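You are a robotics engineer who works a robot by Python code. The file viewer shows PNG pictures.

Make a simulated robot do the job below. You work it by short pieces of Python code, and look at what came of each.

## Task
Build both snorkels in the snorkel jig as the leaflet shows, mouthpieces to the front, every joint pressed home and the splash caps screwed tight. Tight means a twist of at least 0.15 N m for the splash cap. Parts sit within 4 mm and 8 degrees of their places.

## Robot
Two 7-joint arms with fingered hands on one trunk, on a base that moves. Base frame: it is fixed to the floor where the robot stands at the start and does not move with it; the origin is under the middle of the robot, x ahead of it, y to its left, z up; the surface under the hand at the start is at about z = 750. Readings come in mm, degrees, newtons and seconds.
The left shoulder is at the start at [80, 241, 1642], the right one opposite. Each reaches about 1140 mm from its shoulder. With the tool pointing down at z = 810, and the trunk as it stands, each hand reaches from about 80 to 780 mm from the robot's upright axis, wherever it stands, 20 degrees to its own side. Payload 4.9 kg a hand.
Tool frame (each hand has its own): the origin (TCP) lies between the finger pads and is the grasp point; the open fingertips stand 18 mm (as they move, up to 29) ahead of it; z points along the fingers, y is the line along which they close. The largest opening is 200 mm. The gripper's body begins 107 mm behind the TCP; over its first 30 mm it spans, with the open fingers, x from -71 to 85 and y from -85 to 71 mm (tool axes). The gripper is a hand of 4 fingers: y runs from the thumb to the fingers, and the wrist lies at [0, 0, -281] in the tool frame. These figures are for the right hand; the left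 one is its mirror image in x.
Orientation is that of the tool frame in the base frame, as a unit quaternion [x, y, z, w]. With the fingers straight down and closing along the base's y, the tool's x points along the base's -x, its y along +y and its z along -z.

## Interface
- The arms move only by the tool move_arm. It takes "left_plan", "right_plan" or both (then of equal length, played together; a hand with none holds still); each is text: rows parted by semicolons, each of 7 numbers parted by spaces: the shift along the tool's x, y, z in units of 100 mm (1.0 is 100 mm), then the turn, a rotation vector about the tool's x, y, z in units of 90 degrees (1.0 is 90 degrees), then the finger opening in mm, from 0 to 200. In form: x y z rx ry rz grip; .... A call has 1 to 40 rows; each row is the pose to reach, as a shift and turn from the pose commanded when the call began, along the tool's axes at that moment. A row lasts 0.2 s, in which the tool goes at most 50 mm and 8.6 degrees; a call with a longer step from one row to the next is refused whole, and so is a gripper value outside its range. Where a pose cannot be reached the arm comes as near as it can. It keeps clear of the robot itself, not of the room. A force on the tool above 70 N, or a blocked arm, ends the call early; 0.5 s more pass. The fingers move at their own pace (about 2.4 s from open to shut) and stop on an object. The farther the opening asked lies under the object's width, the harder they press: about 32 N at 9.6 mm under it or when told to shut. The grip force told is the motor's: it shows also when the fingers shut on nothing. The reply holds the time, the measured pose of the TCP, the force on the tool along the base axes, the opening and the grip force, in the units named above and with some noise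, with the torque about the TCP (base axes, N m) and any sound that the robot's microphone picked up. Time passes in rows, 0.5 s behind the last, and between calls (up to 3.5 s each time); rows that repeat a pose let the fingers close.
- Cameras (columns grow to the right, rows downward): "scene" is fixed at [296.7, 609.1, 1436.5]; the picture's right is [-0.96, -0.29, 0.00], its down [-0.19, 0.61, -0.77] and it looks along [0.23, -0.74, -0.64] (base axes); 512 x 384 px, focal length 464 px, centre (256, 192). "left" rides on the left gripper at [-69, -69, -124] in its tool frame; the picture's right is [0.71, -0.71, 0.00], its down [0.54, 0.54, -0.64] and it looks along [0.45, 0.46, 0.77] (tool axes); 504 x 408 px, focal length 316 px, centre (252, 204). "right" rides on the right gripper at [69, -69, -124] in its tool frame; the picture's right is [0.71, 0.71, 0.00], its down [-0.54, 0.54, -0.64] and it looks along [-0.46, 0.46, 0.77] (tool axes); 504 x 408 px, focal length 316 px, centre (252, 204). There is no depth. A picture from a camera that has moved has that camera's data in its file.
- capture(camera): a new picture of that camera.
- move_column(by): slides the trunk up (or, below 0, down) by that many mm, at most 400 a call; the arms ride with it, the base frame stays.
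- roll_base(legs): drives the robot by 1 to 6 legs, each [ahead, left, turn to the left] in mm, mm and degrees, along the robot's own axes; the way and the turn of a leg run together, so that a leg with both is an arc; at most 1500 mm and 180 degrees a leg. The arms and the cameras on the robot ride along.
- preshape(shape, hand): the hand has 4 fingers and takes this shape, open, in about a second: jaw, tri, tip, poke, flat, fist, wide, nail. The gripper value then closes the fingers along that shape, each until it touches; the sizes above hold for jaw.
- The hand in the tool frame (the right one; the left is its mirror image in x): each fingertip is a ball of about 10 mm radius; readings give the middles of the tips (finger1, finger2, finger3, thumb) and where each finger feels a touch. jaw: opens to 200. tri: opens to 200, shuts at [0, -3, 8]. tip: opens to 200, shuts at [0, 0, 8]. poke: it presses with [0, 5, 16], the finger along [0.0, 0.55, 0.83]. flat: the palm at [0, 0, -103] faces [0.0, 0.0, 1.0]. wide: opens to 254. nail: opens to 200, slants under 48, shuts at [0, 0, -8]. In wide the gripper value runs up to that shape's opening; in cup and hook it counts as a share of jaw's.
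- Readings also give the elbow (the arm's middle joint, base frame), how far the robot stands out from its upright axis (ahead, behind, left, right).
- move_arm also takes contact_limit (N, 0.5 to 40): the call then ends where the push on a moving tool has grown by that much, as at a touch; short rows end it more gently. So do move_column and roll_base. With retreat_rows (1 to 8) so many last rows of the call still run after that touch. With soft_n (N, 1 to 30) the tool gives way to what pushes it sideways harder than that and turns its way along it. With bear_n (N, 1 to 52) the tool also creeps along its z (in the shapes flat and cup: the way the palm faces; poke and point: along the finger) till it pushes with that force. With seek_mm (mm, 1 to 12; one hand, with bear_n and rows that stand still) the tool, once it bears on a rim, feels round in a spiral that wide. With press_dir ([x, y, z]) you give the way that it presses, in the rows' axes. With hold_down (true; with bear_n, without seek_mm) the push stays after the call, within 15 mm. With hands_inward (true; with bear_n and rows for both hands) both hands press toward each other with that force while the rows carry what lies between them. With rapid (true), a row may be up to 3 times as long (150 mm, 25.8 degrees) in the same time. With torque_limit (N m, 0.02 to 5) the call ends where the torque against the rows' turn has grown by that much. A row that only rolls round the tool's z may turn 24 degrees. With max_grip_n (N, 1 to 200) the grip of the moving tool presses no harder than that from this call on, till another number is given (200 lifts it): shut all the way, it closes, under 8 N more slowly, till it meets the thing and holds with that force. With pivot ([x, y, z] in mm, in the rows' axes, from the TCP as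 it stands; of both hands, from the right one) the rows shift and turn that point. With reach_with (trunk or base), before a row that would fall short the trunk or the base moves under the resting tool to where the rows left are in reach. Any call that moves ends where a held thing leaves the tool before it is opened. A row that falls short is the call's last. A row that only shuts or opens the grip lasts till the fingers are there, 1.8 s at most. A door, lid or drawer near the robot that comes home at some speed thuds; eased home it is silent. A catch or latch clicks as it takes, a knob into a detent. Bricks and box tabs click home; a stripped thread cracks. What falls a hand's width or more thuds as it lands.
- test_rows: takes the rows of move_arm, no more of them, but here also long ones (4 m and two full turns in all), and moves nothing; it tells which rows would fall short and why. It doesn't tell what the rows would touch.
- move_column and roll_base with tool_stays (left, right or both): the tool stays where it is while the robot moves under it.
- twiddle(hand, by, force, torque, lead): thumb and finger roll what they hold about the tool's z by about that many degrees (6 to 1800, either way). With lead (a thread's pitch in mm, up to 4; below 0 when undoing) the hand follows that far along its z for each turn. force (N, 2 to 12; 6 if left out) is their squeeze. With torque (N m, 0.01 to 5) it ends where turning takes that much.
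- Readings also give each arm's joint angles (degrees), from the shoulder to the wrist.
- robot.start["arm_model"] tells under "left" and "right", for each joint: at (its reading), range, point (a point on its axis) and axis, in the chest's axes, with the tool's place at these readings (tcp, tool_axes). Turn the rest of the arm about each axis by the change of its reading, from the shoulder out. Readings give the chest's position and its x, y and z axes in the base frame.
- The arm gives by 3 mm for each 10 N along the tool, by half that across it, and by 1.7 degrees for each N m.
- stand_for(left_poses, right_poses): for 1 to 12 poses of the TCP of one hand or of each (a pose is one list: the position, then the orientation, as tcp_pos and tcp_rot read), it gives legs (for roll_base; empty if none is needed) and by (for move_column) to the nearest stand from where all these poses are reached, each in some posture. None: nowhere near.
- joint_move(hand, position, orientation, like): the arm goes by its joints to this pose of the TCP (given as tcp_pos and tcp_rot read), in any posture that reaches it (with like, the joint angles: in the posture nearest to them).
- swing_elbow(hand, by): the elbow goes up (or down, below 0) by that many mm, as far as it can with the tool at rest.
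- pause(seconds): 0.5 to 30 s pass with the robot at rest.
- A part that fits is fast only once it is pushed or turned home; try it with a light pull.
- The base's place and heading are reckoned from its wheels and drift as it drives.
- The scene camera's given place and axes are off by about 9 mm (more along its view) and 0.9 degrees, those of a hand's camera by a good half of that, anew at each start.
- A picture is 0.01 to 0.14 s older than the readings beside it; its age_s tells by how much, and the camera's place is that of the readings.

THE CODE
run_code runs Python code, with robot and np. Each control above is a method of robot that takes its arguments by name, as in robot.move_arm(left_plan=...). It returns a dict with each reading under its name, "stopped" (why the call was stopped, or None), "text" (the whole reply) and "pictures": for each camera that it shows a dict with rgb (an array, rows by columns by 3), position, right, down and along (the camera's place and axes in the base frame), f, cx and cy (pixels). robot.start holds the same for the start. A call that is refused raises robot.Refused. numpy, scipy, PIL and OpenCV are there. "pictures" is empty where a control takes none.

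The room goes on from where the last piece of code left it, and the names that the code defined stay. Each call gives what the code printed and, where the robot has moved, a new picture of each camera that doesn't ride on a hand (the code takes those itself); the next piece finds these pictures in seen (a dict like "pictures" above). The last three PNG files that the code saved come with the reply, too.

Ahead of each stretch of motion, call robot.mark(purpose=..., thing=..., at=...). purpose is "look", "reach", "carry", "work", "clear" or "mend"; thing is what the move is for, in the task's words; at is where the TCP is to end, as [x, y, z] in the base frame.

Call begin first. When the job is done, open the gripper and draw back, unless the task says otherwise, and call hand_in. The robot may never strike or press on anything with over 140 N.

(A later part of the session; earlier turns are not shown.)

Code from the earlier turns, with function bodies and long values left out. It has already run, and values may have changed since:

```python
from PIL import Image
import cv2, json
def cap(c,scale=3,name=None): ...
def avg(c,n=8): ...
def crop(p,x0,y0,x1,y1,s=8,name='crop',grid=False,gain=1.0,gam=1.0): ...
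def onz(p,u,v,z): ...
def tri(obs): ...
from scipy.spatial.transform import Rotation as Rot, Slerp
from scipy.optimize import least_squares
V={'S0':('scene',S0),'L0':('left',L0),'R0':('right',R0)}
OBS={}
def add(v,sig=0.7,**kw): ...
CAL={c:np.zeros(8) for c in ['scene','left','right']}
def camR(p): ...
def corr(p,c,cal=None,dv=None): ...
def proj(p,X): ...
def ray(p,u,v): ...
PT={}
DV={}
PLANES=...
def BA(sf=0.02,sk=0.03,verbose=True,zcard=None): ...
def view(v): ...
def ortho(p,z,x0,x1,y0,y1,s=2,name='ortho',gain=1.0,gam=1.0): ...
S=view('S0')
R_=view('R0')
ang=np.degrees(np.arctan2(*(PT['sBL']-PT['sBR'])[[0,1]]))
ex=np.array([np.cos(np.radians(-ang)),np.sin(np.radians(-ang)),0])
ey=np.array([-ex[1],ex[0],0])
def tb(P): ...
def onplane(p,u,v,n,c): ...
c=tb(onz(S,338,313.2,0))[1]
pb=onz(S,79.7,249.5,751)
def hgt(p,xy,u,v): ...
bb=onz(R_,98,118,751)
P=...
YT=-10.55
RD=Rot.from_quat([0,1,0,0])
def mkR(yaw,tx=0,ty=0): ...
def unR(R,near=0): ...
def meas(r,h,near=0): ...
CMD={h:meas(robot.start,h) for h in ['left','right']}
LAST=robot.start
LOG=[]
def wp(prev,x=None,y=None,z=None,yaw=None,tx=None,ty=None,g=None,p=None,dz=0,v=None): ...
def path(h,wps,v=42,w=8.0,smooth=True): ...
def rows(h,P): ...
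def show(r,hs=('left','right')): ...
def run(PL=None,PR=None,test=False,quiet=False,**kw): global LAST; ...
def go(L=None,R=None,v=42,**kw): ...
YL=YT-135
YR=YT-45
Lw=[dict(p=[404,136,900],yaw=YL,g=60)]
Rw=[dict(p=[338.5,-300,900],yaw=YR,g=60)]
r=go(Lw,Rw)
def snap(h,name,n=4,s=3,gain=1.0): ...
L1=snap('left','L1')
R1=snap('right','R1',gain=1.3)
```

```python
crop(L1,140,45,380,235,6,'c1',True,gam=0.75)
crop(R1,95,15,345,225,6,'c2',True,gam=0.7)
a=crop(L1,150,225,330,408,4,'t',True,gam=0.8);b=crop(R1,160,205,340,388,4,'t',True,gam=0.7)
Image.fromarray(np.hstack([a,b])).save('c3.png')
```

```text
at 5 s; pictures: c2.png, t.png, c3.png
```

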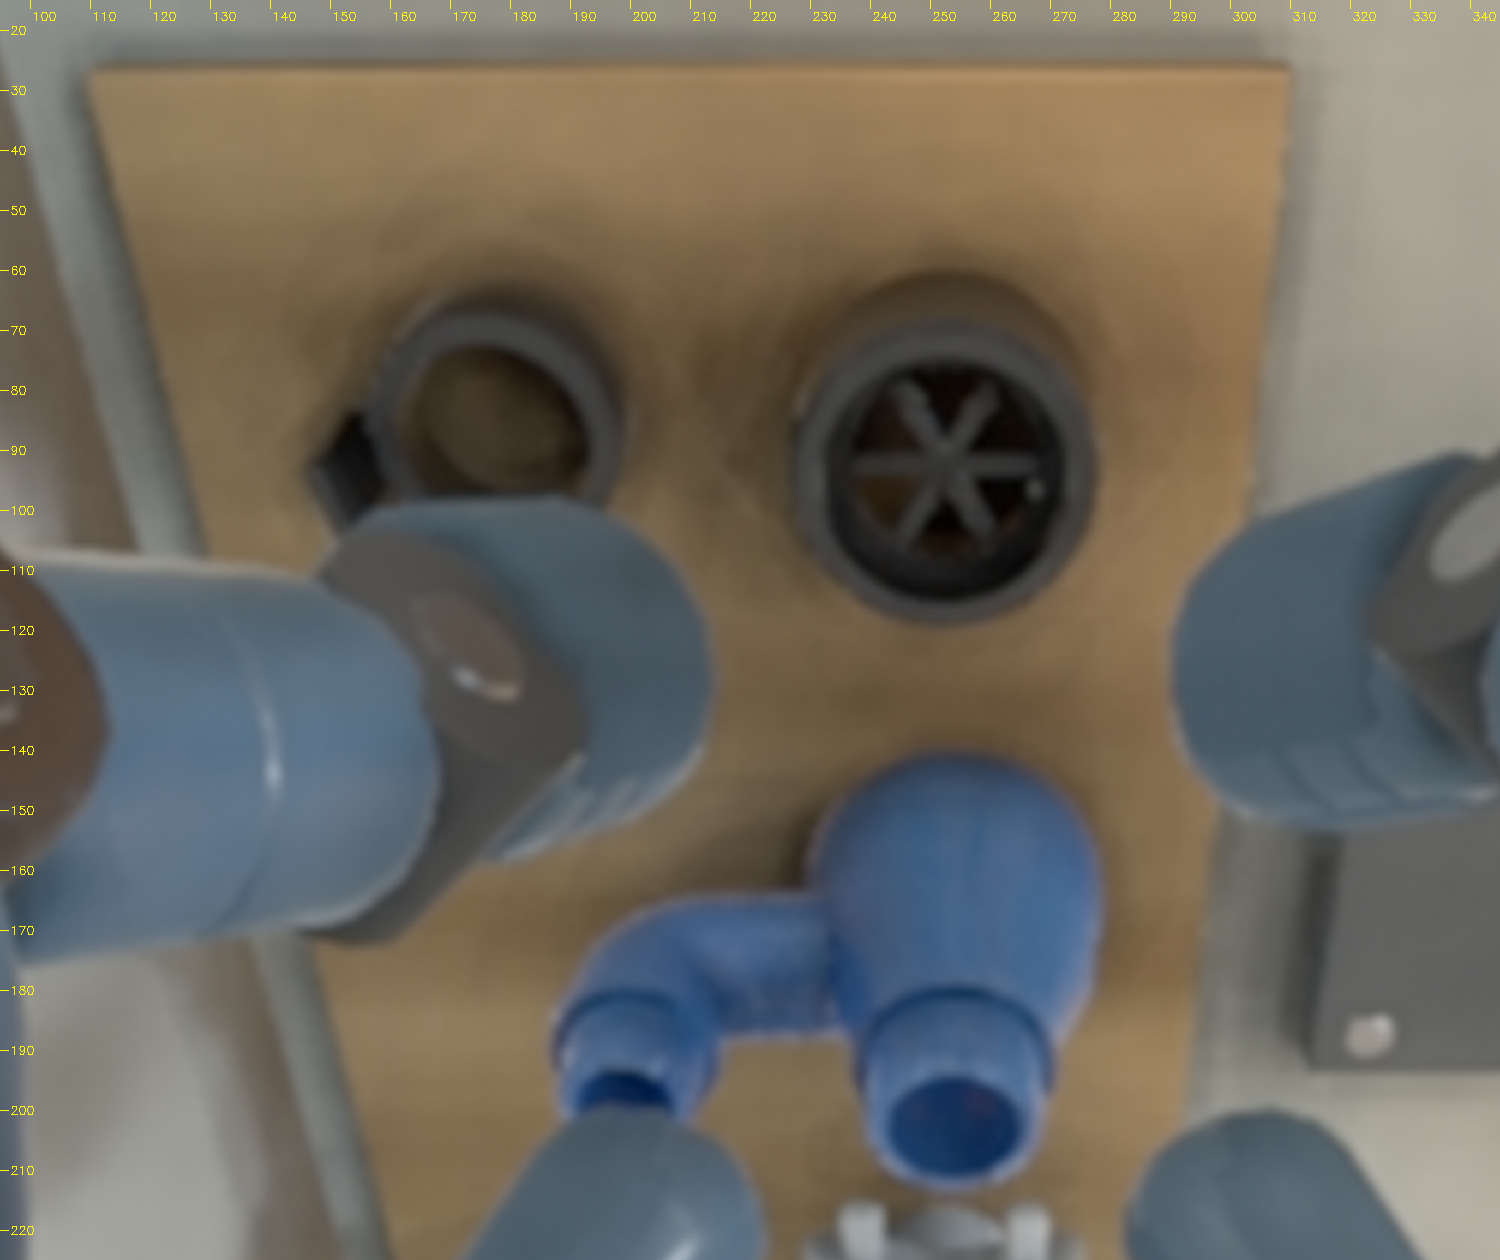

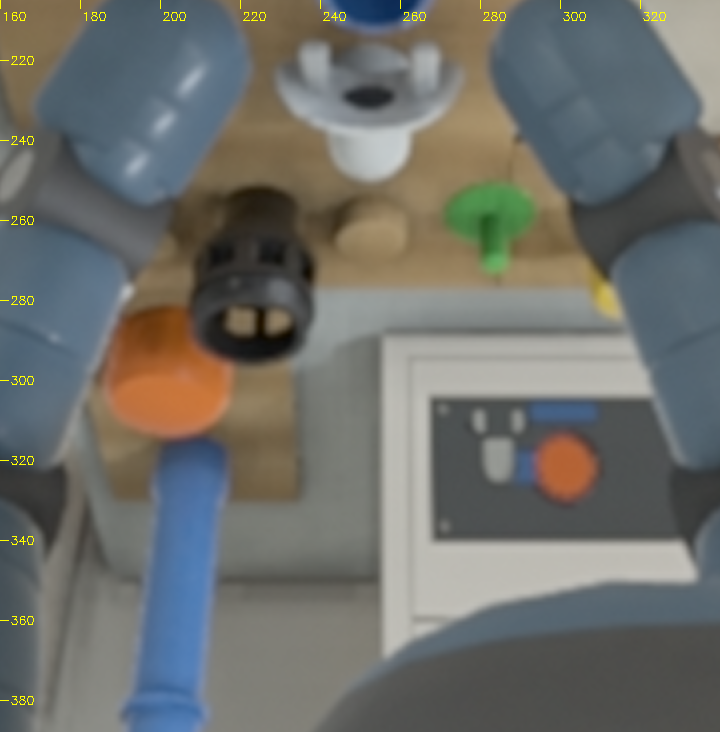

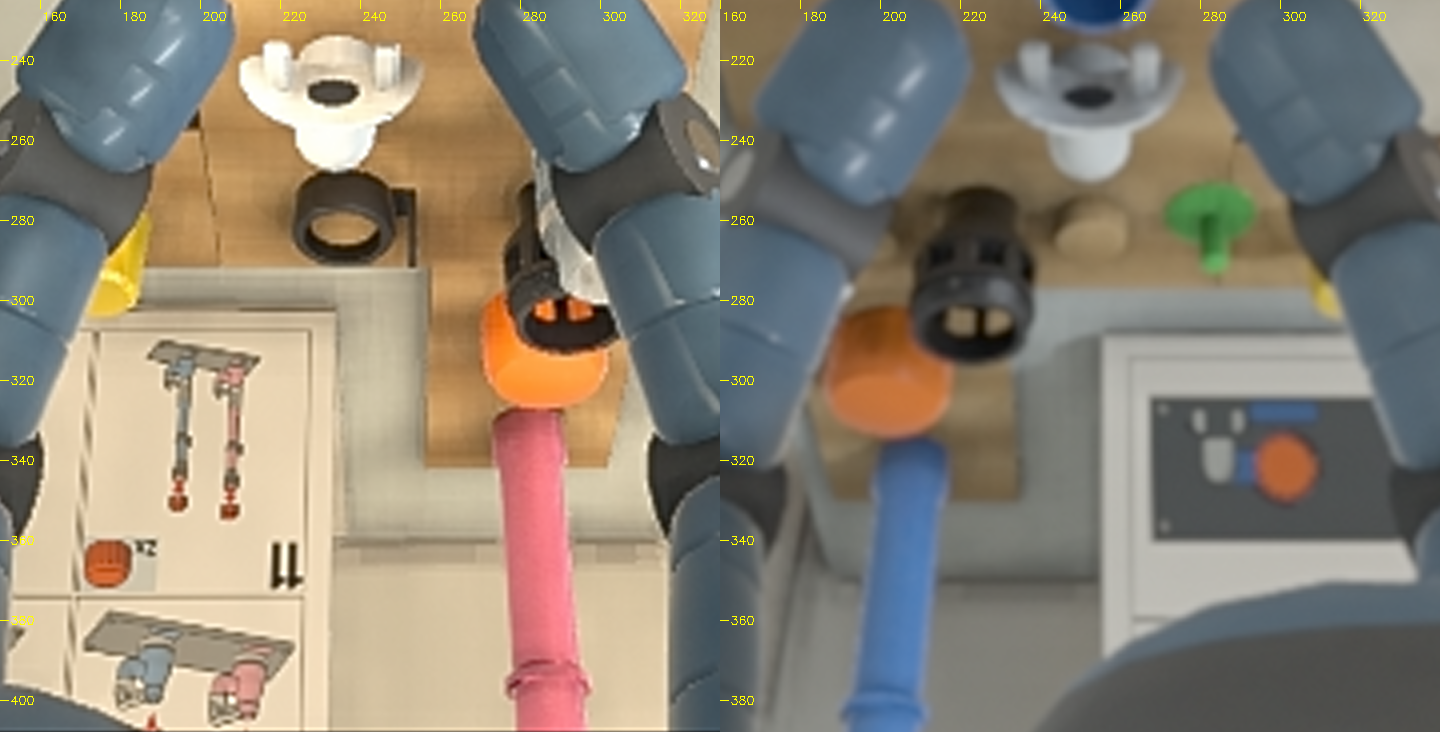

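View /workdir/runs/start0/c1.png

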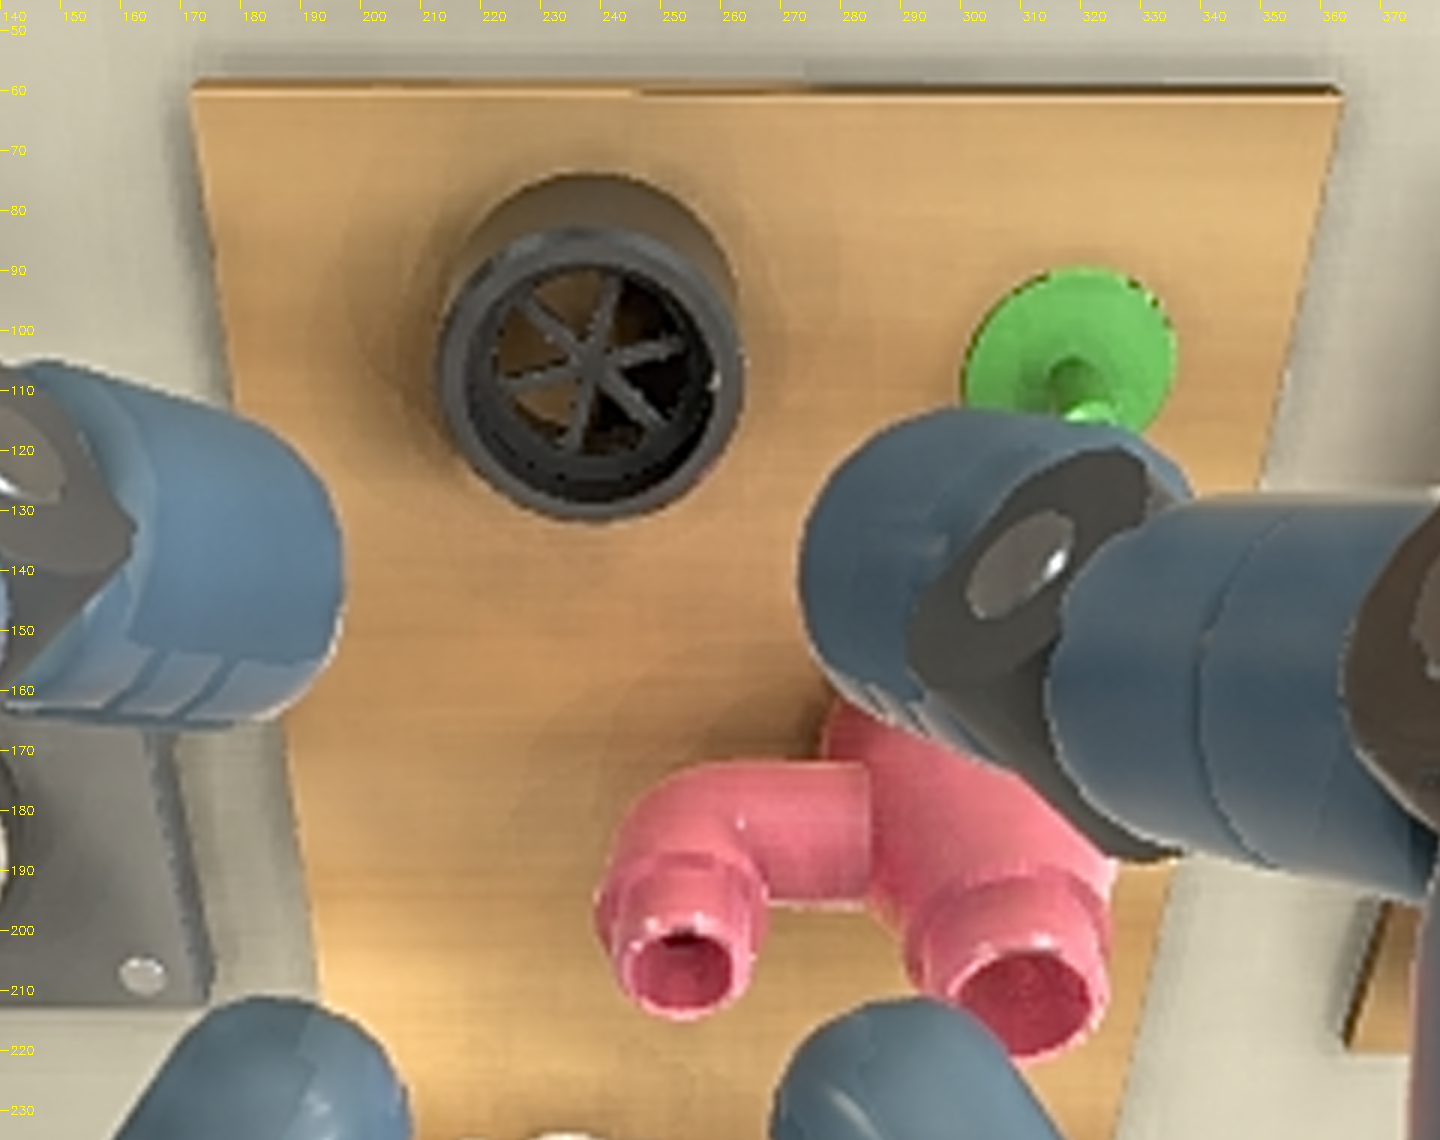

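```python
add('L1',sig=0.5,cLfr=(172,60.5),cLfl=(364,61.3),ppurge=(238.5,109.0),sBL=(163.7,207.5),pbranch=(253.7,206.8),pbody=(310.5,212.3),ck1=(365,220.2,1),lfL=(233.8,302.3,1),pcage=(293,305.5,2))
add('R1',sig=0.5,cRfr=(109.7,26.7),cRfl=(310.3,26.3),bpurge=(252.5,95.1),bbody=(253.8,202.9),sBR=(323.3,187.7),bvalve=(283.5,270.7),bcage=(222.5,285.5,1),bcap=(202,305.5,1),lfR=(255.5,289,1),cRb1=(234.8,330.2,1),cRb2=(188.2,329.8,1))
add('R0',cRb1=(107.5,158.7),cRb2=(52.2,108.7),bvalve=(262.7,130.5))
add('S0',cRfl=(360.8,182.2),cRfr=(378.7,148),bpurge=(349.7,157.5),bvalve=(257,141.7),pbar=(55.2,177.3),bbar=(223.8,52))
PLANES['card']+=['cRfr','cRfl','cRb1','cRb2']
del OBS[('S0','pbar')],OBS[('S0','bbar')]
s=BA(1e-4,1e-4)
def pp(ks=None):
    for k in (ks or PT): print(k,PT[k],tb(PT[k]))
pp([k for k in PT if k[0] in 'bps' or k=='cLfr'])
for v,h in [('L1','left'),('R1','right')]:
    p=view(v); m=meas(p['last'],h); Rm=mkR(*m[3:6])
    tips=np.array([[40,0,8],[0,40,8],[-40,0,8],[0,-40,8]]); uv=proj(p,m[:3]+Rm.apply(tips)); print(v,uv.tolist())
```

```text
cost 24.61074949148251 n 97
scene [-8.256  6.021 -5.007 -1.039  0.658  0.348 -0.    -0.   ]
left [ 7.026 -2.235 -3.232  0.146  0.258 -0.061  0.    -0.   ]
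right [-0.338  0.505 -1.555 -0.413 -0.214  0.154 -0.    -0.   ]
L0 rms 0.28 [-0.36 -0.16  0.24 -0.    0.04  0.02] {}
L1 rms 0.37 [-0.3  -0.09 -0.24 -0.01  0.05  0.01] {}
R0 rms 0.16 [ 0.46 -0.5  -0.09 -0.04 -0.05 -0.11] {}
R1 rms 0.40 [ 0.13  0.69  0.14  0.05 -0.04  0.07] {'bcage': [-0.1, 1.4]}
S0 rms 0.35 [ 0.  0. -0.  0.  0. -0.] {}
bbody [ 411.5 -313.7  820.2] [ 462.  -233.1  820.2]
bcage [ 552.5 -378.9  799.7] [ 612.5 -271.4  799.7]
bcap [ 620.1 -429.   778.2] [ 688.2 -308.3  778.2]
bflex [ 486.7 -401.8  830.4] [ 552.1 -305.9  830.4]
bfloat [ 578.4 -263.1  785.1] [ 616.7 -152.8  785.1]
bring [ 431.1 -150.9  769.6] [451.4 -69.5 769.6]
bt [743.2 227.  808.1] [689.1 359.2 808.1]
cLfr [365.4  85.6 751. ] [343.6 151.  751. ]
pbody [488.3 180.2 820.1] [447.  266.5 820.1]
pbranch [479.4 132.6 812.9] [447.1 218.1 812.9]
pcage [657.4 150.  799.8] [618.9 267.8 799.8]
pflex [593.  162.4 830.4] [553.2 268.2 830.4]
pin [470.8 286.1 791.7] [410.5 367.5 791.7]
ppurge [405.3 133.2 775.6] [374.1 205.1 775.6]
pring [459.   -3.3 769.6] [451.9  80.8 769.6]
pvalve [425.1 199.1 774.8] [381.5 273.6 774.8]
sBL [506.3  28.5 760.5] [492.5 120.7 760.5]
sBR [ 454.1 -246.8  760.6] [ 491.6 -159.5  760.6]
sFL [427.5  44.  760.5] [412.3 121.5 760.5]
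sFR [ 377.4 -230.7  760.5] [ 413.3 -157.7  760.5]
seamL [703.5 179.7 751.1] [658.7 305.4 751.1]
bpurge [ 336.8 -300.7  775.7] [ 386.2 -233.9  775.7]
bvalve [ 567.9 -304.4  774.7] [ 614.  -195.3  774.7]
L1 [[286.21659047163143, 228.4887070970605], [189.14503199637724, 228.25167975513355], [174.15541594569663, 141.38719832701963], [295.0347945119721, 141.7626994902796]]
R1 [[314.78554890002, 130.6806789719854], [302.51091853491107, 219.5212473225171], [205.12908322927925, 219.49804338279915], [193.0674347818438, 130.8077884636885]]
at 5 s; pictures: none, as the robot has not moved
```

```python
from scipy.ndimage import map_coordinates, gaussian_filter1d
def patch(v,c,half=35,s=8,gain=1.0,gam=0.75,circ=(),label=None):
    p=view(v) if isinstance(v,str) else v
    n=int(2*half*s); a=half-(np.arange(n)+.5)/s
    A,B=np.meshgrid(a,a,indexing='ij'); X=np.asarray(c,float)+A[...,None]*ex+B[...,None]*ey
    uv=(proj(p,X)-.5).astype(np.float32)
    o=cv2.remap(p['rgb'].astype(np.float32),uv[...,0],uv[...,1],cv2.INTER_CUBIC)
    o=np.ascontiguousarray((255*(np.clip(o*gain,0,255)/255)**gam).astype(np.uint8))
    m=n//2
    for k in range(-int(half)//5*5,int(half)+1,5):
        L=6 if k%10==0 else 3
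        cv2.line(o,(m+k*s,m-L),(m+k*s,m+L),(0,255,255),1); cv2.line(o,(m-L,m+k*s),(m+L,m+k*s),(0,255,255),1)
    for r in circ:
        for t in np.radians(np.arange(0,360,10)): cv2.circle(o,(int(m+r*s*np.cos(t)),int(m+r*s*np.sin(t))),1,(255,255,0),-1)
    cv2.putText(o,label or (v if isinstance(v,str) else ''),(4,16),0,0.55,(255,255,0),1)
    return o
def sheet(ims,name='c1',cols=3):
    h=max(i.shape[0] for i in ims);w=max(i.shape[1] for i in ims);rws=(len(ims)+cols-1)//cols
    o=np.zeros((rws*h,min(cols,len(ims))*w,3),np.uint8)
    for k,i in enumerate(ims): o[k//cols*h:k//cols*h+i.shape[0],k%cols*w:k%cols*w+i.shape[1]]=i
    Image.fromarray(o).save(name+'.png')
sheet([patch('L1',PT['ppurge'],32),patch('R1',PT['bpurge'],32),patch('L1',PT['pring'],32),patch('R0',PT['bring'],32),patch('S0',PT['pring'],32),patch('L1',PT['pbody'],32)])
```

```text
at 5 s; pictures: c1.png
```

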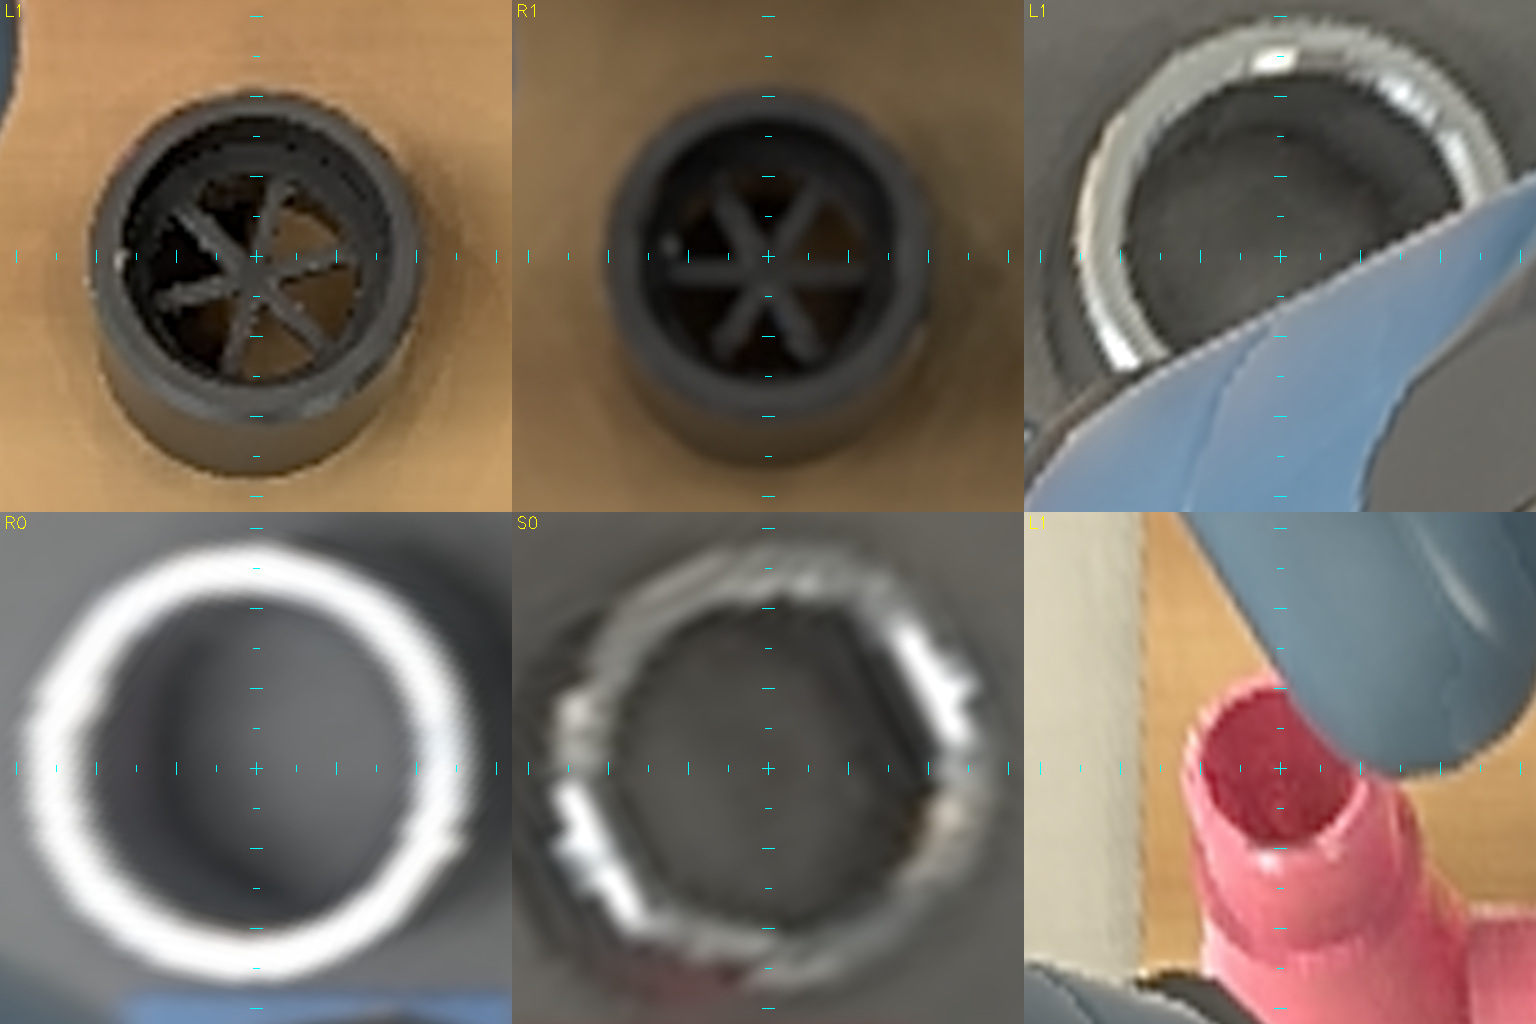

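```python
def addw(v,k,P,sig=0.6):
    uv=proj(view(v),P); OBS[(v,k)]=(uv[0],uv[1],sig)
def T(dx=0,dy=0,dz=0): return dx*ex+dy*ey+np.array([0,0,dz])
addw('L1','pring',PT['pring']+T(2.2,-2.3),0.7)
addw('R0','bring',PT['bring']+T(0.7,0.9),0.5)
s=BA(1e-4,1e-4,verbose=False); pp(['ppurge','bpurge','pring','bring'])
VAR={'left':9.,'right':9.}
def fuse(h,pos,var=0.5):
    K=VAR[h]/(VAR[h]+var); CMD[h][:3]+=K*(np.asarray(pos)-CMD[h][:3]); VAR[h]*=(1-K)
MOUNT={'left':np.array([-69,-69,-124.]),'right':np.array([69,-69,-124.])}
for h,p in [('left',L1),('right',R1)]:
    m=meas(LAST,h,CMD[h][3]); fuse(h,m[:3]); fuse(h,p['position']-mkR(*m[3:6]).apply(MOUNT[h]))
print(CMD)
def run(PL=None,PR=None,test=False,quiet=False,**kw):
    global LAST
    Ps={h:np.array(P) for h,P in [('left',PL),('right',PR)] if P is not None}
    n=max(len(P) for P in Ps.values())
    Ps={h:np.vstack([P]+[P[-1:]]*(n-len(P))) for h,P in Ps.items()}
    a={h+'_plan':rows(h,P) for h,P in Ps.items()}
    if test:
        r=robot.test_rows(**a); print(n,'rows:',r['text'].split('\n')[0] if 'every row' in r['text'] else r['text']); return r
    r=robot.move_arm(**a,**kw); LAST=r
    d={h:(np.linalg.norm(Ps[h][-1][:3]-CMD[h][:3]) if h in Ps else 0) for h in CMD}
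    for h in CMD:
        VAR[h]+=(0.1+0.008*d[h]+0.005*(sum(d.values())-d[h]))**2
        if h in Ps:
            P=Ps[h]; old=CMD[h].copy(); CMD[h]=P[-1].copy()
            if r['stopped'] or 'bear_n' in kw or 'soft_n' in kw:
                VAR[h]=100.; m=meas(r,h,CMD[h][3])
                if r['stopped'] and np.abs(P[-1][3:6]-old[3:6]).max()>0.5 or 'soft_n' in kw: CMD[h][3:6]=m[3:6]
    if not quiet: show(r,list(Ps))
    for h in CMD:
        F=np.array(r[h+'_force']); F=F if np.linalg.norm(F)>2 else F*0
        fuse(h,np.array(r[h+'_tcp_pos'])-F*np.array([.15,.15,.3]))
    LOG.append((r,{h:CMD[h].copy() for h in CMD}))
    return r
def snap(h,name,n=4,s=0,gain=1.0):
    p=avg(h,n)
    if h!='scene' and np.linalg.norm(LAST[h+'_force'])<2:
        m=meas(LAST,h,CMD[h][3]); Rm=mkR(*(0.5*(m[3:6]+CMD[h][3:6])))
        if p.get('t')!=LAST['t'] and FUSED.get(h)!=LAST['t']: fuse(h,p['position']-Rm.apply(MOUNT[h])); FUSED[h]=LAST['t']
        p['position']=CMD[h][:3]+Rm.apply(MOUNT[h])
    V[name]=(h,p); p['cmd']={k:v.copy() for k,v in CMD.items()}; p['last']=LAST
    if s: crop(p,0,0,p['rgb'].shape[1],p['rgb'].shape[0],s,name,True,gain=gain)
    return p
FUSED={}
zg=779.0
robot.mark(purpose='reach',thing='purge caps',at=[*PT['ppurge'][:2],zg])
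r=go([dict(p=[*PT['ppurge'][:2],820]),dict(z=zg,v=18)],[dict(p=[*PT['bpurge'][:2],820]),dict(z=zg,v=18)],v=30)
L2=snap('left','L2');R2=snap('right','R2')
print(CMD)
sheet([crop(L2,150,90,350,290,4,'t',True,gam=.7),crop(R2,150,90,350,290,4,'t',True,gam=.7)],'c2')
sheet([patch('L2',PT['ppurge'],32),patch('R2',PT['bpurge'],32)],'c1')
```

```text
ppurge [405.4 133.4 776.2] [374.1 205.3 776.2]
bpurge [ 336.9 -300.7  776.2] [ 386.2 -233.9  776.2]
pring [459.9  -4.8 770.5] [453.1  79.5 770.5]
bring [ 431.8 -150.5  770.5] [452.1 -68.9 770.5]
{'left': array([ 401.7,  137.1,  898.7, -145.6,    0. ,    0. ,   60. ]), 'right': array([ 336.7, -300.2,  900.5,  -55.5,    0. ,    0. ,   60. ])}
left pose [ 405.6  132.   780.4 -145.4    0.1    0.1   59.7] err [ 0.2 -1.4  1.4  0.1  0.1  0.1] F [-0.6, -0.3, 0.9] T [0.01, 0.02, 0.0] grip 0.1
right pose [ 336.1 -302.4  779.2  -55.7    0.2    0.    61.2] err [-0.8 -1.7  0.2 -0.1  0.2  0. ] F [0.0, 0.0, 0.6] T [-0.02, 0.0, -0.02] grip 0.0
  | t: 7.2 | left joints allow a turn about the tool's z of: [140.0, -220.0] | right joints allow a turn about the tool's z of: [20.0, -200.0] | stopped: None
{'left': array([ 405.1,  132.7,  779.5, -145.6,    0. ,    0. ,   60. ]), 'right': array([ 336.2, -301.9,  778.9,  -55.5,    0. ,    0. ,   60. ])}
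at 7 s; pictures: scene, t.png, c2.png, c1.png
```

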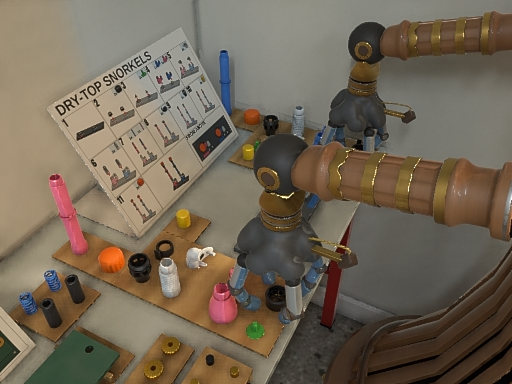

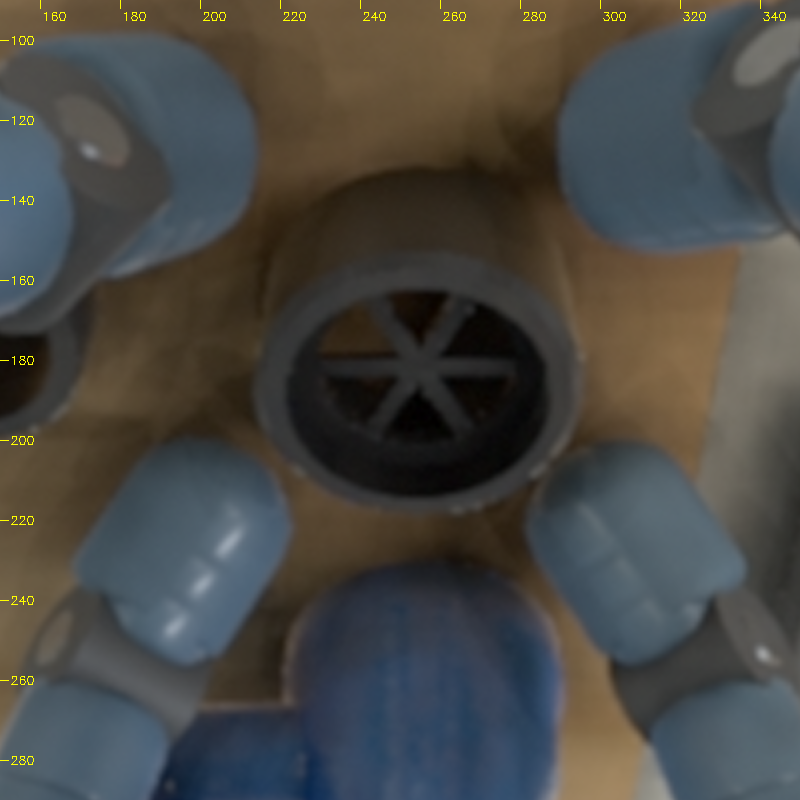

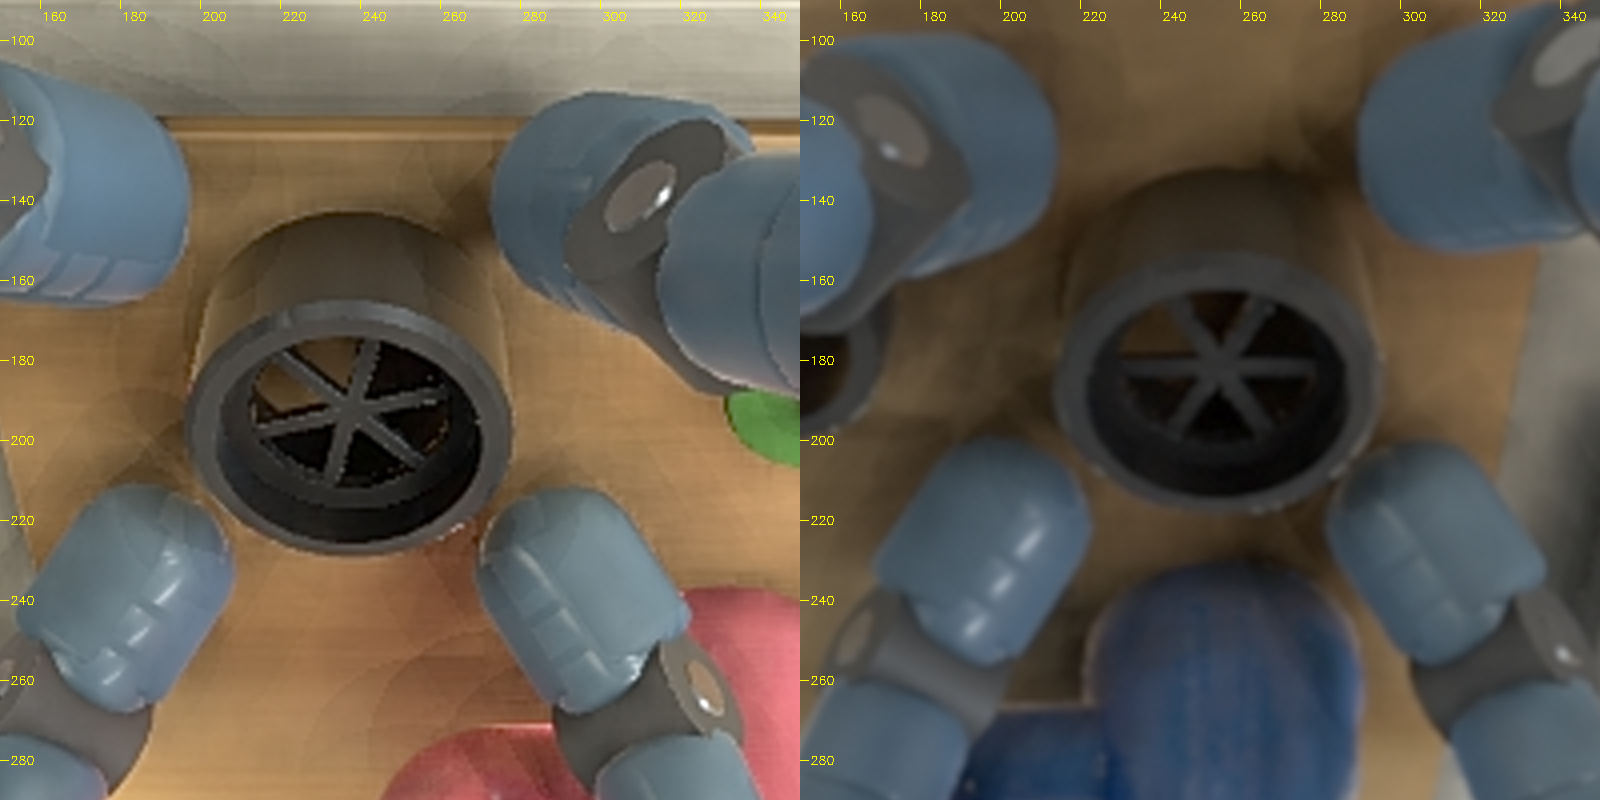

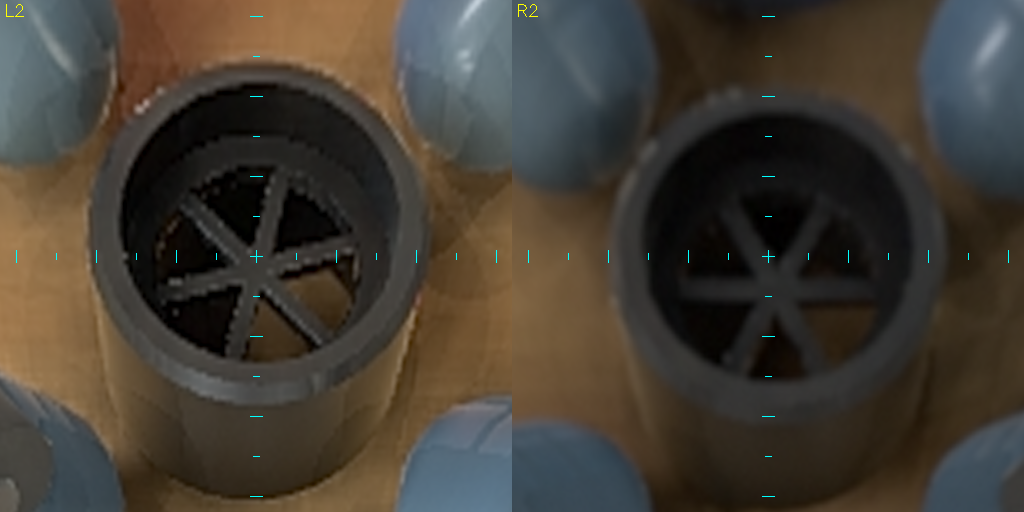

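```python
addw('L2','ppurge',PT['ppurge']+T(4.06,-0.56),0.4); addw('R2','bpurge',PT['bpurge']+T(1.1,-1.1),0.4)
def toolcam(h):
    # nominal camera in the tool frame
    s=-1 if h=='left' else 1
    al=np.array([-s*0.4555,0.4555,0.765]); al/=np.linalg.norm(al); rt=np.array([0.7071,s*0.7071,0]); dn=np.cross(al,rt)
    return dict(position=MOUNT[h].copy(),right=rt,down=dn,along=al,f=315.9,cx=252.,cy=204.)
for h in ['left','right']:
    A=[]
    for v,(c,p) in V.items():
        if c==h and 'last' in p: A.append(Rot.from_quat(p['last'][h+'_tcp_rot']).inv().apply(p['along']))
    print(h,np.array2string(np.array(A),precision=4))
def EXTRA(cal):
    out={}
    for h in ['left','right']:
        s=-1 if h=='left' else 1; q=corr(toolcam(h),h,cal[h])
        near=proj(q,np.array([[s*40,0,8],[0,-40,8]])).mean(0); far=proj(q,np.array([[-s*40,0,8],[0,40,8]])).mean(0); out[h]=(near,far)
    l,r=out['left'],out['right']
    return np.array([l[0][0]-235.15,l[1][0]-238.6,r[0][0]-251.85,r[1][0]-252.35,l[0][1]-r[0][1]-14.0,l[1][1]-r[1][1]-11.6])/0.4
print(EXTRA(CAL)*.4)
from scipy.sparse import lil_matrix
def BA(verbose=True,zcard=None):
    names=sorted({k for v,k in OBS}); views=sorted({v for v,k in OBS}); cams=['scene','left','right']
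    for k in names:
        if k not in PT:
            ob=[(view(v),*OBS[(v,kk)][:2]) for v,kk in OBS if kk==k]
            PT[k]=tri(ob)[0] if len(ob)>1 else onz(ob[0][0],ob[0][1],ob[0][2],770)
    x0=np.concatenate([CAL[c][:6] for c in cams]+[DV.get(v,np.zeros(6)) for v in views]+[PT[k] for k in names])
    nv=len(views); ix={k:i for i,k in enumerate(names)}
    byv={v:[k for vv,k in OBS if vv==v] for v in views}; O={v:np.array([OBS[(v,k)] for k in byv[v]]) for v in views}
    zp=np.array([PT[k][2] for k in names])
    def f(x,det=False):
        cal={c:np.r_[x[6*i:6*i+6],0,0] for i,c in enumerate(cams)}; dv=x[18:18+6*nv].reshape(-1,6); X=x[18+6*nv:].reshape(-1,3)
        r=[];D={}
        for i,v in enumerate(views):
            c,p=V[v]; q=corr(p,c,cal[c],dv[i]); ks=byv[v]; o=O[v]
            e=proj(q,X[[ix[k] for k in ks]])-o[:,:2]; r.append((e/o[:,2:3]).ravel())
            if det: D[v]=dict(zip(ks,e))
            sp=0.7 if v[1:] in('0','1') else 0.5
            r.append(dv[i]/(np.array([sp]*3+[.1]*3) if c!='scene' else 1e-3))
        for c in cams:
            s=np.array([6,6,10,.6,.6,.6]) if c=='scene' else np.array([4.5,4.5,4.5,.35,.35,.35]); r.append(cal[c][:6]/s)
        for g,ks in PLANES.items():
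            z=np.array([X[ix[k],2] for k in ks if k in ix])
            if len(z)>1: r.append((z-z.mean())/0.3)
            if g=='card' and zcard: r.append(np.array([(z.mean()-zcard[0])/zcard[1]]))
        r.append((X[:,2]-zp)/100); r.append(EXTRA(cal))
        for fn in MORE: r.append(np.atleast_1d(fn(cal,{k:X[ix[k]] for k in names})))
        return D if det else np.concatenate(r)
    s=least_squares(f,x0,loss='soft_l1',f_scale=1.5,x_scale='jac',ftol=1e-5)
    x=s.x
    for i,c in enumerate(cams): CAL[c]=np.r_[x[6*i:6*i+6],0,0]
    for i,v in enumerate(views): DV[v]=x[18+6*i:24+6*i]
    for k in names: PT[k]=x[18+6*nv+3*ix[k]:][:3]
    if verbose:
        print('cost',s.cost,'n',len(OBS))
        for c in cams: print(c,np.array2string(CAL[c][:6],precision=2))
        D=f(x,True)
        for v in views: print(v,'rms %.2f'%np.sqrt(np.mean(np.square(list(D[v].values())))),np.array2string(DV[v],precision=2),{k:np.round(e,1).tolist() for k,e in D[v].items() if np.abs(e).max()>1.3})
    return s
MORE=[]
s=BA(); print(EXTRA(CAL)*.4); pp(['ppurge','bpurge','pring','bring','cLfr','sBL']); print(CMD)
```

```text
left [[0.4537 0.4564 0.7655]
 [0.4554 0.4549 0.7653]]
right [[-0.4561  0.4527  0.7661]
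 [-0.455   0.4527  0.7668]]
[ 0.3 -0.2  2.   1.5 -4.  -3.6]
cost 28.759312930736034 n 100
scene [-9.08  7.29 -2.29 -0.89  0.72  0.35]
left [ 7.01 -4.24 -2.45 -0.13  0.29  0.09]
right [ 0.58  1.19 -2.2  -0.52 -0.22  0.07]
L0 rms 0.33 [-0.5  -0.26  0.31 -0.01  0.06  0.04] {}
L1 rms 0.37 [ 0.35 -0.45  0.37 -0.04 -0.03 -0.01] {}
L2 rms 0.07 [-0.19  0.19 -0.19  0.02  0.03  0.01] {}
R0 rms 0.20 [ 0.47 -0.64 -0.08 -0.04 -0.04 -0.09] {}
R1 rms 0.42 [ 0.15  0.3   0.05  0.03 -0.02  0.06] {'bcage': [-0.1, 1.4]}
R2 rms 0.06 [-0.08  0.26 -0.1   0.02  0.01  0.02] {}
S0 rms 0.35 [ 0.  0. -0.  0.  0. -0.] {}
[ 0.1 -0.2  0.1 -0.1  0.  -0.1]
ppurge [405.4 133.3 778.4] [374.1 205.2 778.4]
bpurge [ 336.9 -300.5  778.4] [ 386.2 -233.8  778.4]
pring [459.7  -4.2 772. ] [452.7  80.  772. ]
bring [ 431.7 -150.5  772. ] [452.  -68.9 772. ]
cLfr [365.9  86.3 753.4] [343.9 151.8 753.4]
sBL [505.9  29.1 762.5] [492.  121.2 762.5]
{'left': array([ 405.1,  132.7,  779.5, -145.6,    0. ,    0. ,   60. ]), 'right': array([ 336.2, -301.9,  778.9,  -55.5,    0. ,    0. ,   60. ])}
at 7 s; pictures: none, as the robot has not moved
```

```python
def hold(h,n=1,**d): 
    w=wp(CMD[h],**d); return np.array([w]*n)
def cat(*a): return np.vstack(a)
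robot.mark(purpose='reach',thing='purge caps',at=[*PT['ppurge'][:2],781.6])
PL=cat(hold('left',1,p=[*PT['ppurge'][:2],781.6]),hold('left',2,p=[*PT['ppurge'][:2],781.6],g=28))
PR=cat(hold('right',1,p=[*PT['bpurge'][:2],781.6]),hold('right',2,p=[*PT['bpurge'][:2],781.6],g=28))
r=run(PL,PR,max_grip_n=22); print(r['text'])
L3=snap('left','L3');R3=snap('right','R3')
sheet([crop(L3,150,90,350,290,4,'t',True,gam=.7),crop(R3,150,90,350,290,4,'t',True,gam=.7)],'c2')
sheet([patch('L3',[*CMD['left'][:2],778.4],32),patch('R3',[*CMD['right'][:2],778.4],32)],'c1'); print(CMD)
```

```text
left pose [ 405.7  132.4  782.  -145.4   -0.     0.1   41.6] err [ 0.3 -0.9  0.4  0.1 -0.   0.1] F [0.5, 0.5, 0.2] T [0.0, 0.02, 0.02] grip 22.0
right pose [ 337.5 -299.6  780.9  -55.7    0.2    0.    41.7] err [ 0.6  0.9 -0.7 -0.1  0.2  0. ] F [0.2, 0.0, -0.9] T [0.02, -0.01, -0.01] grip 22.3
  | t: 8.7 | left_mean force: [-0.01, 0.21, -0.24] | left_touch: [[-20.6, 0.9, 6.2], [1.2, 21.5, 5.7], [21.5, -0.9, 5.2], [-0.9, -20.6, 6.2]] | right_mean force: [0.2, 0.18, -0.08] | right_touch: [[19.4, -0.2, 7.4], [0.3, 21.3, 7.2], [-21.0, -0.3, 6.8], [-0.6, -21.7, 7.1]] | left joints allow a turn about the tool's z of: [140.0, -220.0] | right joints allow a turn about the tool's z of: [20.0, -200.0] | stopped: None
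t: 8.7
left_tcp_pos: [405.7, 132.4, 782.0]
left_tcp_rot: [0.955, 0.297, -0.001, 0.0]
left_force: [0.5, 0.5, 0.2]
left_mean force: [-0.01, 0.21, -0.24]
left_ft_torque: [0.0, 0.02, 0.02]
left_gripper_width: 41.6
left_grasp_force: 22.0
left_shape: jaw
left_fingertips: [[-27.9, 0.8, 6.9], [-0.1, 27.9, 6.4], [27.1, -1.6, 6.6], [0.0, -26.2, 7.4]]
left_touch: [[-20.6, 0.9, 6.2], [1.2, 21.5, 5.7], [21.5, -0.9, 5.2], [-0.9, -20.6, 6.2]]
left_joint angles: [-12.1, -11.9, -4.7, 88.9, -0.9, -77.1, -38.7]
left_elbow: [29.0, 246.4, 1196.9]
right_tcp_pos: [337.5, -299.6, 780.9]
right_tcp_rot: [0.467, 0.884, 0.001, -0.001]
right_force: [0.2, 0.0, -0.9]
right_mean force: [0.2, 0.18, -0.08]
right_ft_torque: [0.02, -0.01, -0.01]
right_gripper_width: 41.7
right_grasp_force: 22.3
right_shape: jaw
right_fingertips: [[28.5, -0.9, 6.8], [-0.9, 26.3, 7.8], [-27.4, -0.3, 7.2], [-0.5, -28.4, 7.1]]
right_touch: [[19.4, -0.2, 7.4], [0.3, 21.3, 7.2], [-21.0, -0.3, 6.8], [-0.6, -21.7, 7.1]]
right_joint angles: [7.0, -21.4, 3.3, 96.2, 1.2, -74.8, -44.7]
right_elbow: [-45.5, -228.2, 1211.8]
left joints allow a turn about the tool's z of: [140.0, -220.0]
right joints allow a turn about the tool's z of: [20.0, -200.0]
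trunk travel left (down, up): [-660.0, 180.0]
robot x, y, heading: [-1.8, 3.6, -0.0]
stands out: [479.0, 300.0, 333.0, 373.0]
chest position: [2.0, -1.1, 1641.7]
chest axes: [[1.0, 0.0, -0.0013], [0.0, 1.0, 0.0003], [0.0013, -0.0003, 1.0]]
{'left': array([ 405.5,  133. ,  781.4, -145.6,    0. ,    0. ,   28. ]), 'right': array([ 337. , -300. ,  781. ,  -55.5,    0. ,    0. ,   28. ])}
at 9 s; pictures: scene, t.png, c2.png, c1.png
```

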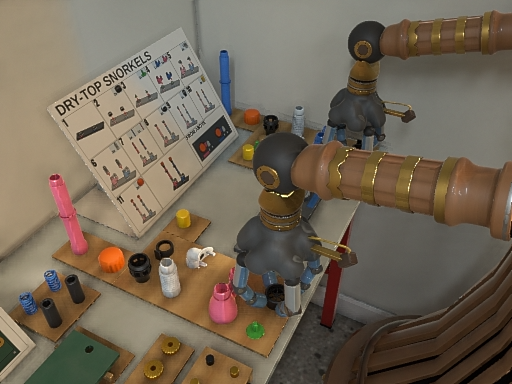

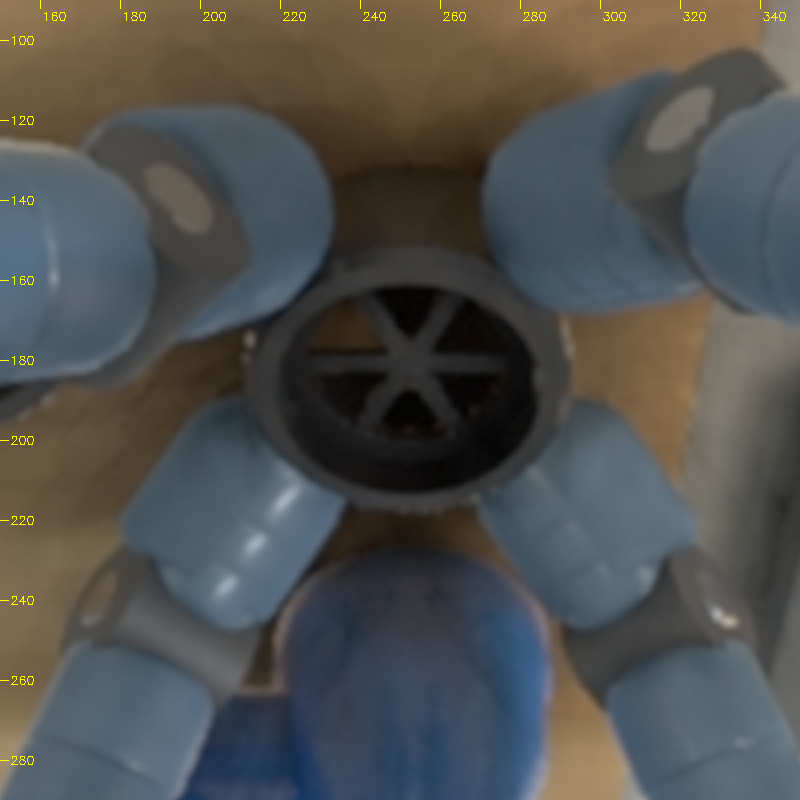

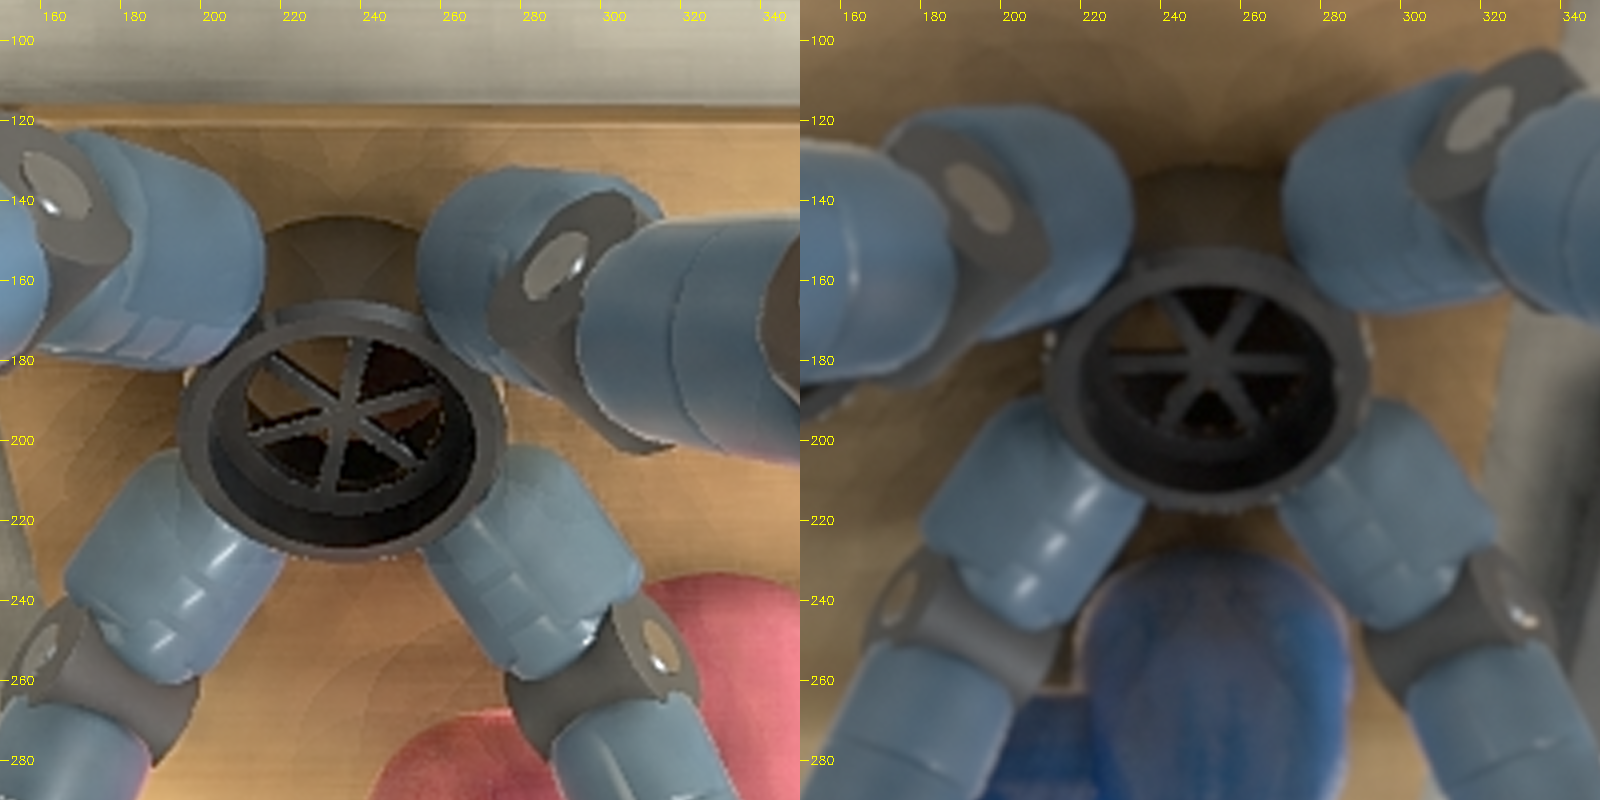

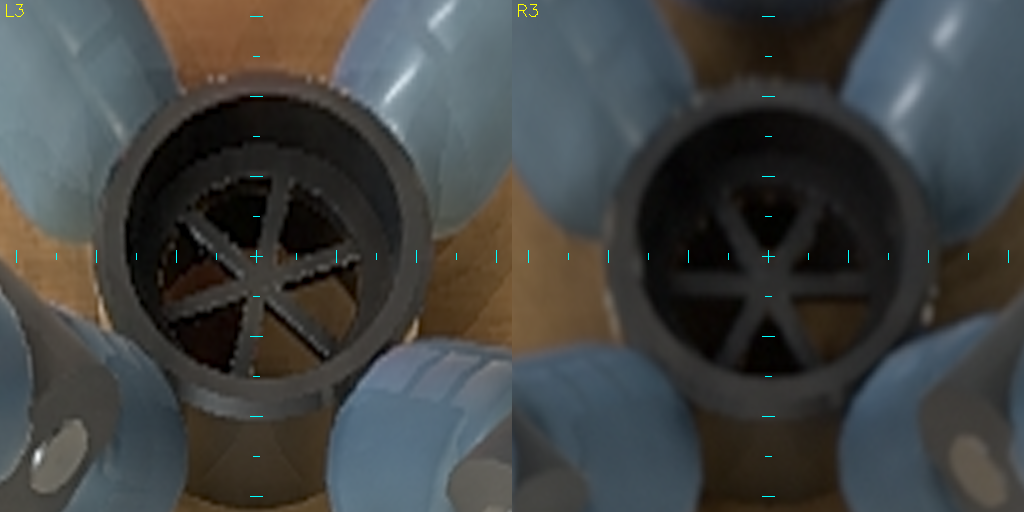

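```python
robot.mark(purpose='carry',thing='purge cap',at=[*PT['pring'][:2],790])
r=go([dict(z=830,v=25),dict(p=[430,75,865]),dict(p=[*PT['pring'][:2],860])],[dict(z=830,v=25),dict(p=[350,-290,865])],v=35)
L4=snap('left','L4',s=3);R4=snap('right','R4')
sheet([patch('L4',PT['pring'],36),patch('L4',[*CMD['left'][:2],CMD['left'][2]-1],36),patch('R4',[*CMD['right'][:2],CMD['right'][2]-1],36)],'c1'); print(CMD)
```

```text
left pose [ 458.1   -4.6  860.1 -145.4    0.2    0.2   41.6] err [-1.6 -0.4  0.1  0.1  0.2  0.2] F [-0.2, -0.4, -0.7] T [-0.03, 0.01, 0.03] grip 21.8
right pose [ 351.1 -289.5  864.4  -55.7    0.2    0.    42.1] err [ 1.1  0.5 -0.6 -0.1  0.2  0. ] F [-0.5, 0.2, 1.0] T [-0.01, -0.02, -0.02] grip 22.4
  | t: 11.0 | left_touch: [[-20.8, 0.0, 6.0], [-0.4, 21.7, 5.0], [19.5, -0.4, 5.9], [-1.5, -21.2, 7.2]] | right_touch: [[21.0, -0.7, 6.6], [0.2, 20.4, 6.8], [-21.5, -0.5, 7.4], [0.2, -21.0, 5.3]] | left joints allow a turn about the tool's z of: [150.0, -190.0] | right joints allow a turn about the tool's z of: [20.0, -200.0] | stopped: None
{'left': array([ 458.3,   -4.1,  860.1, -145.6,    0. ,    0. ,   28. ]), 'right': array([ 350.7, -289.2,  864.9,  -55.5,    0. ,    0. ,   28. ])}
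at 11 s; pictures: scene, L4.png, c1.png
```

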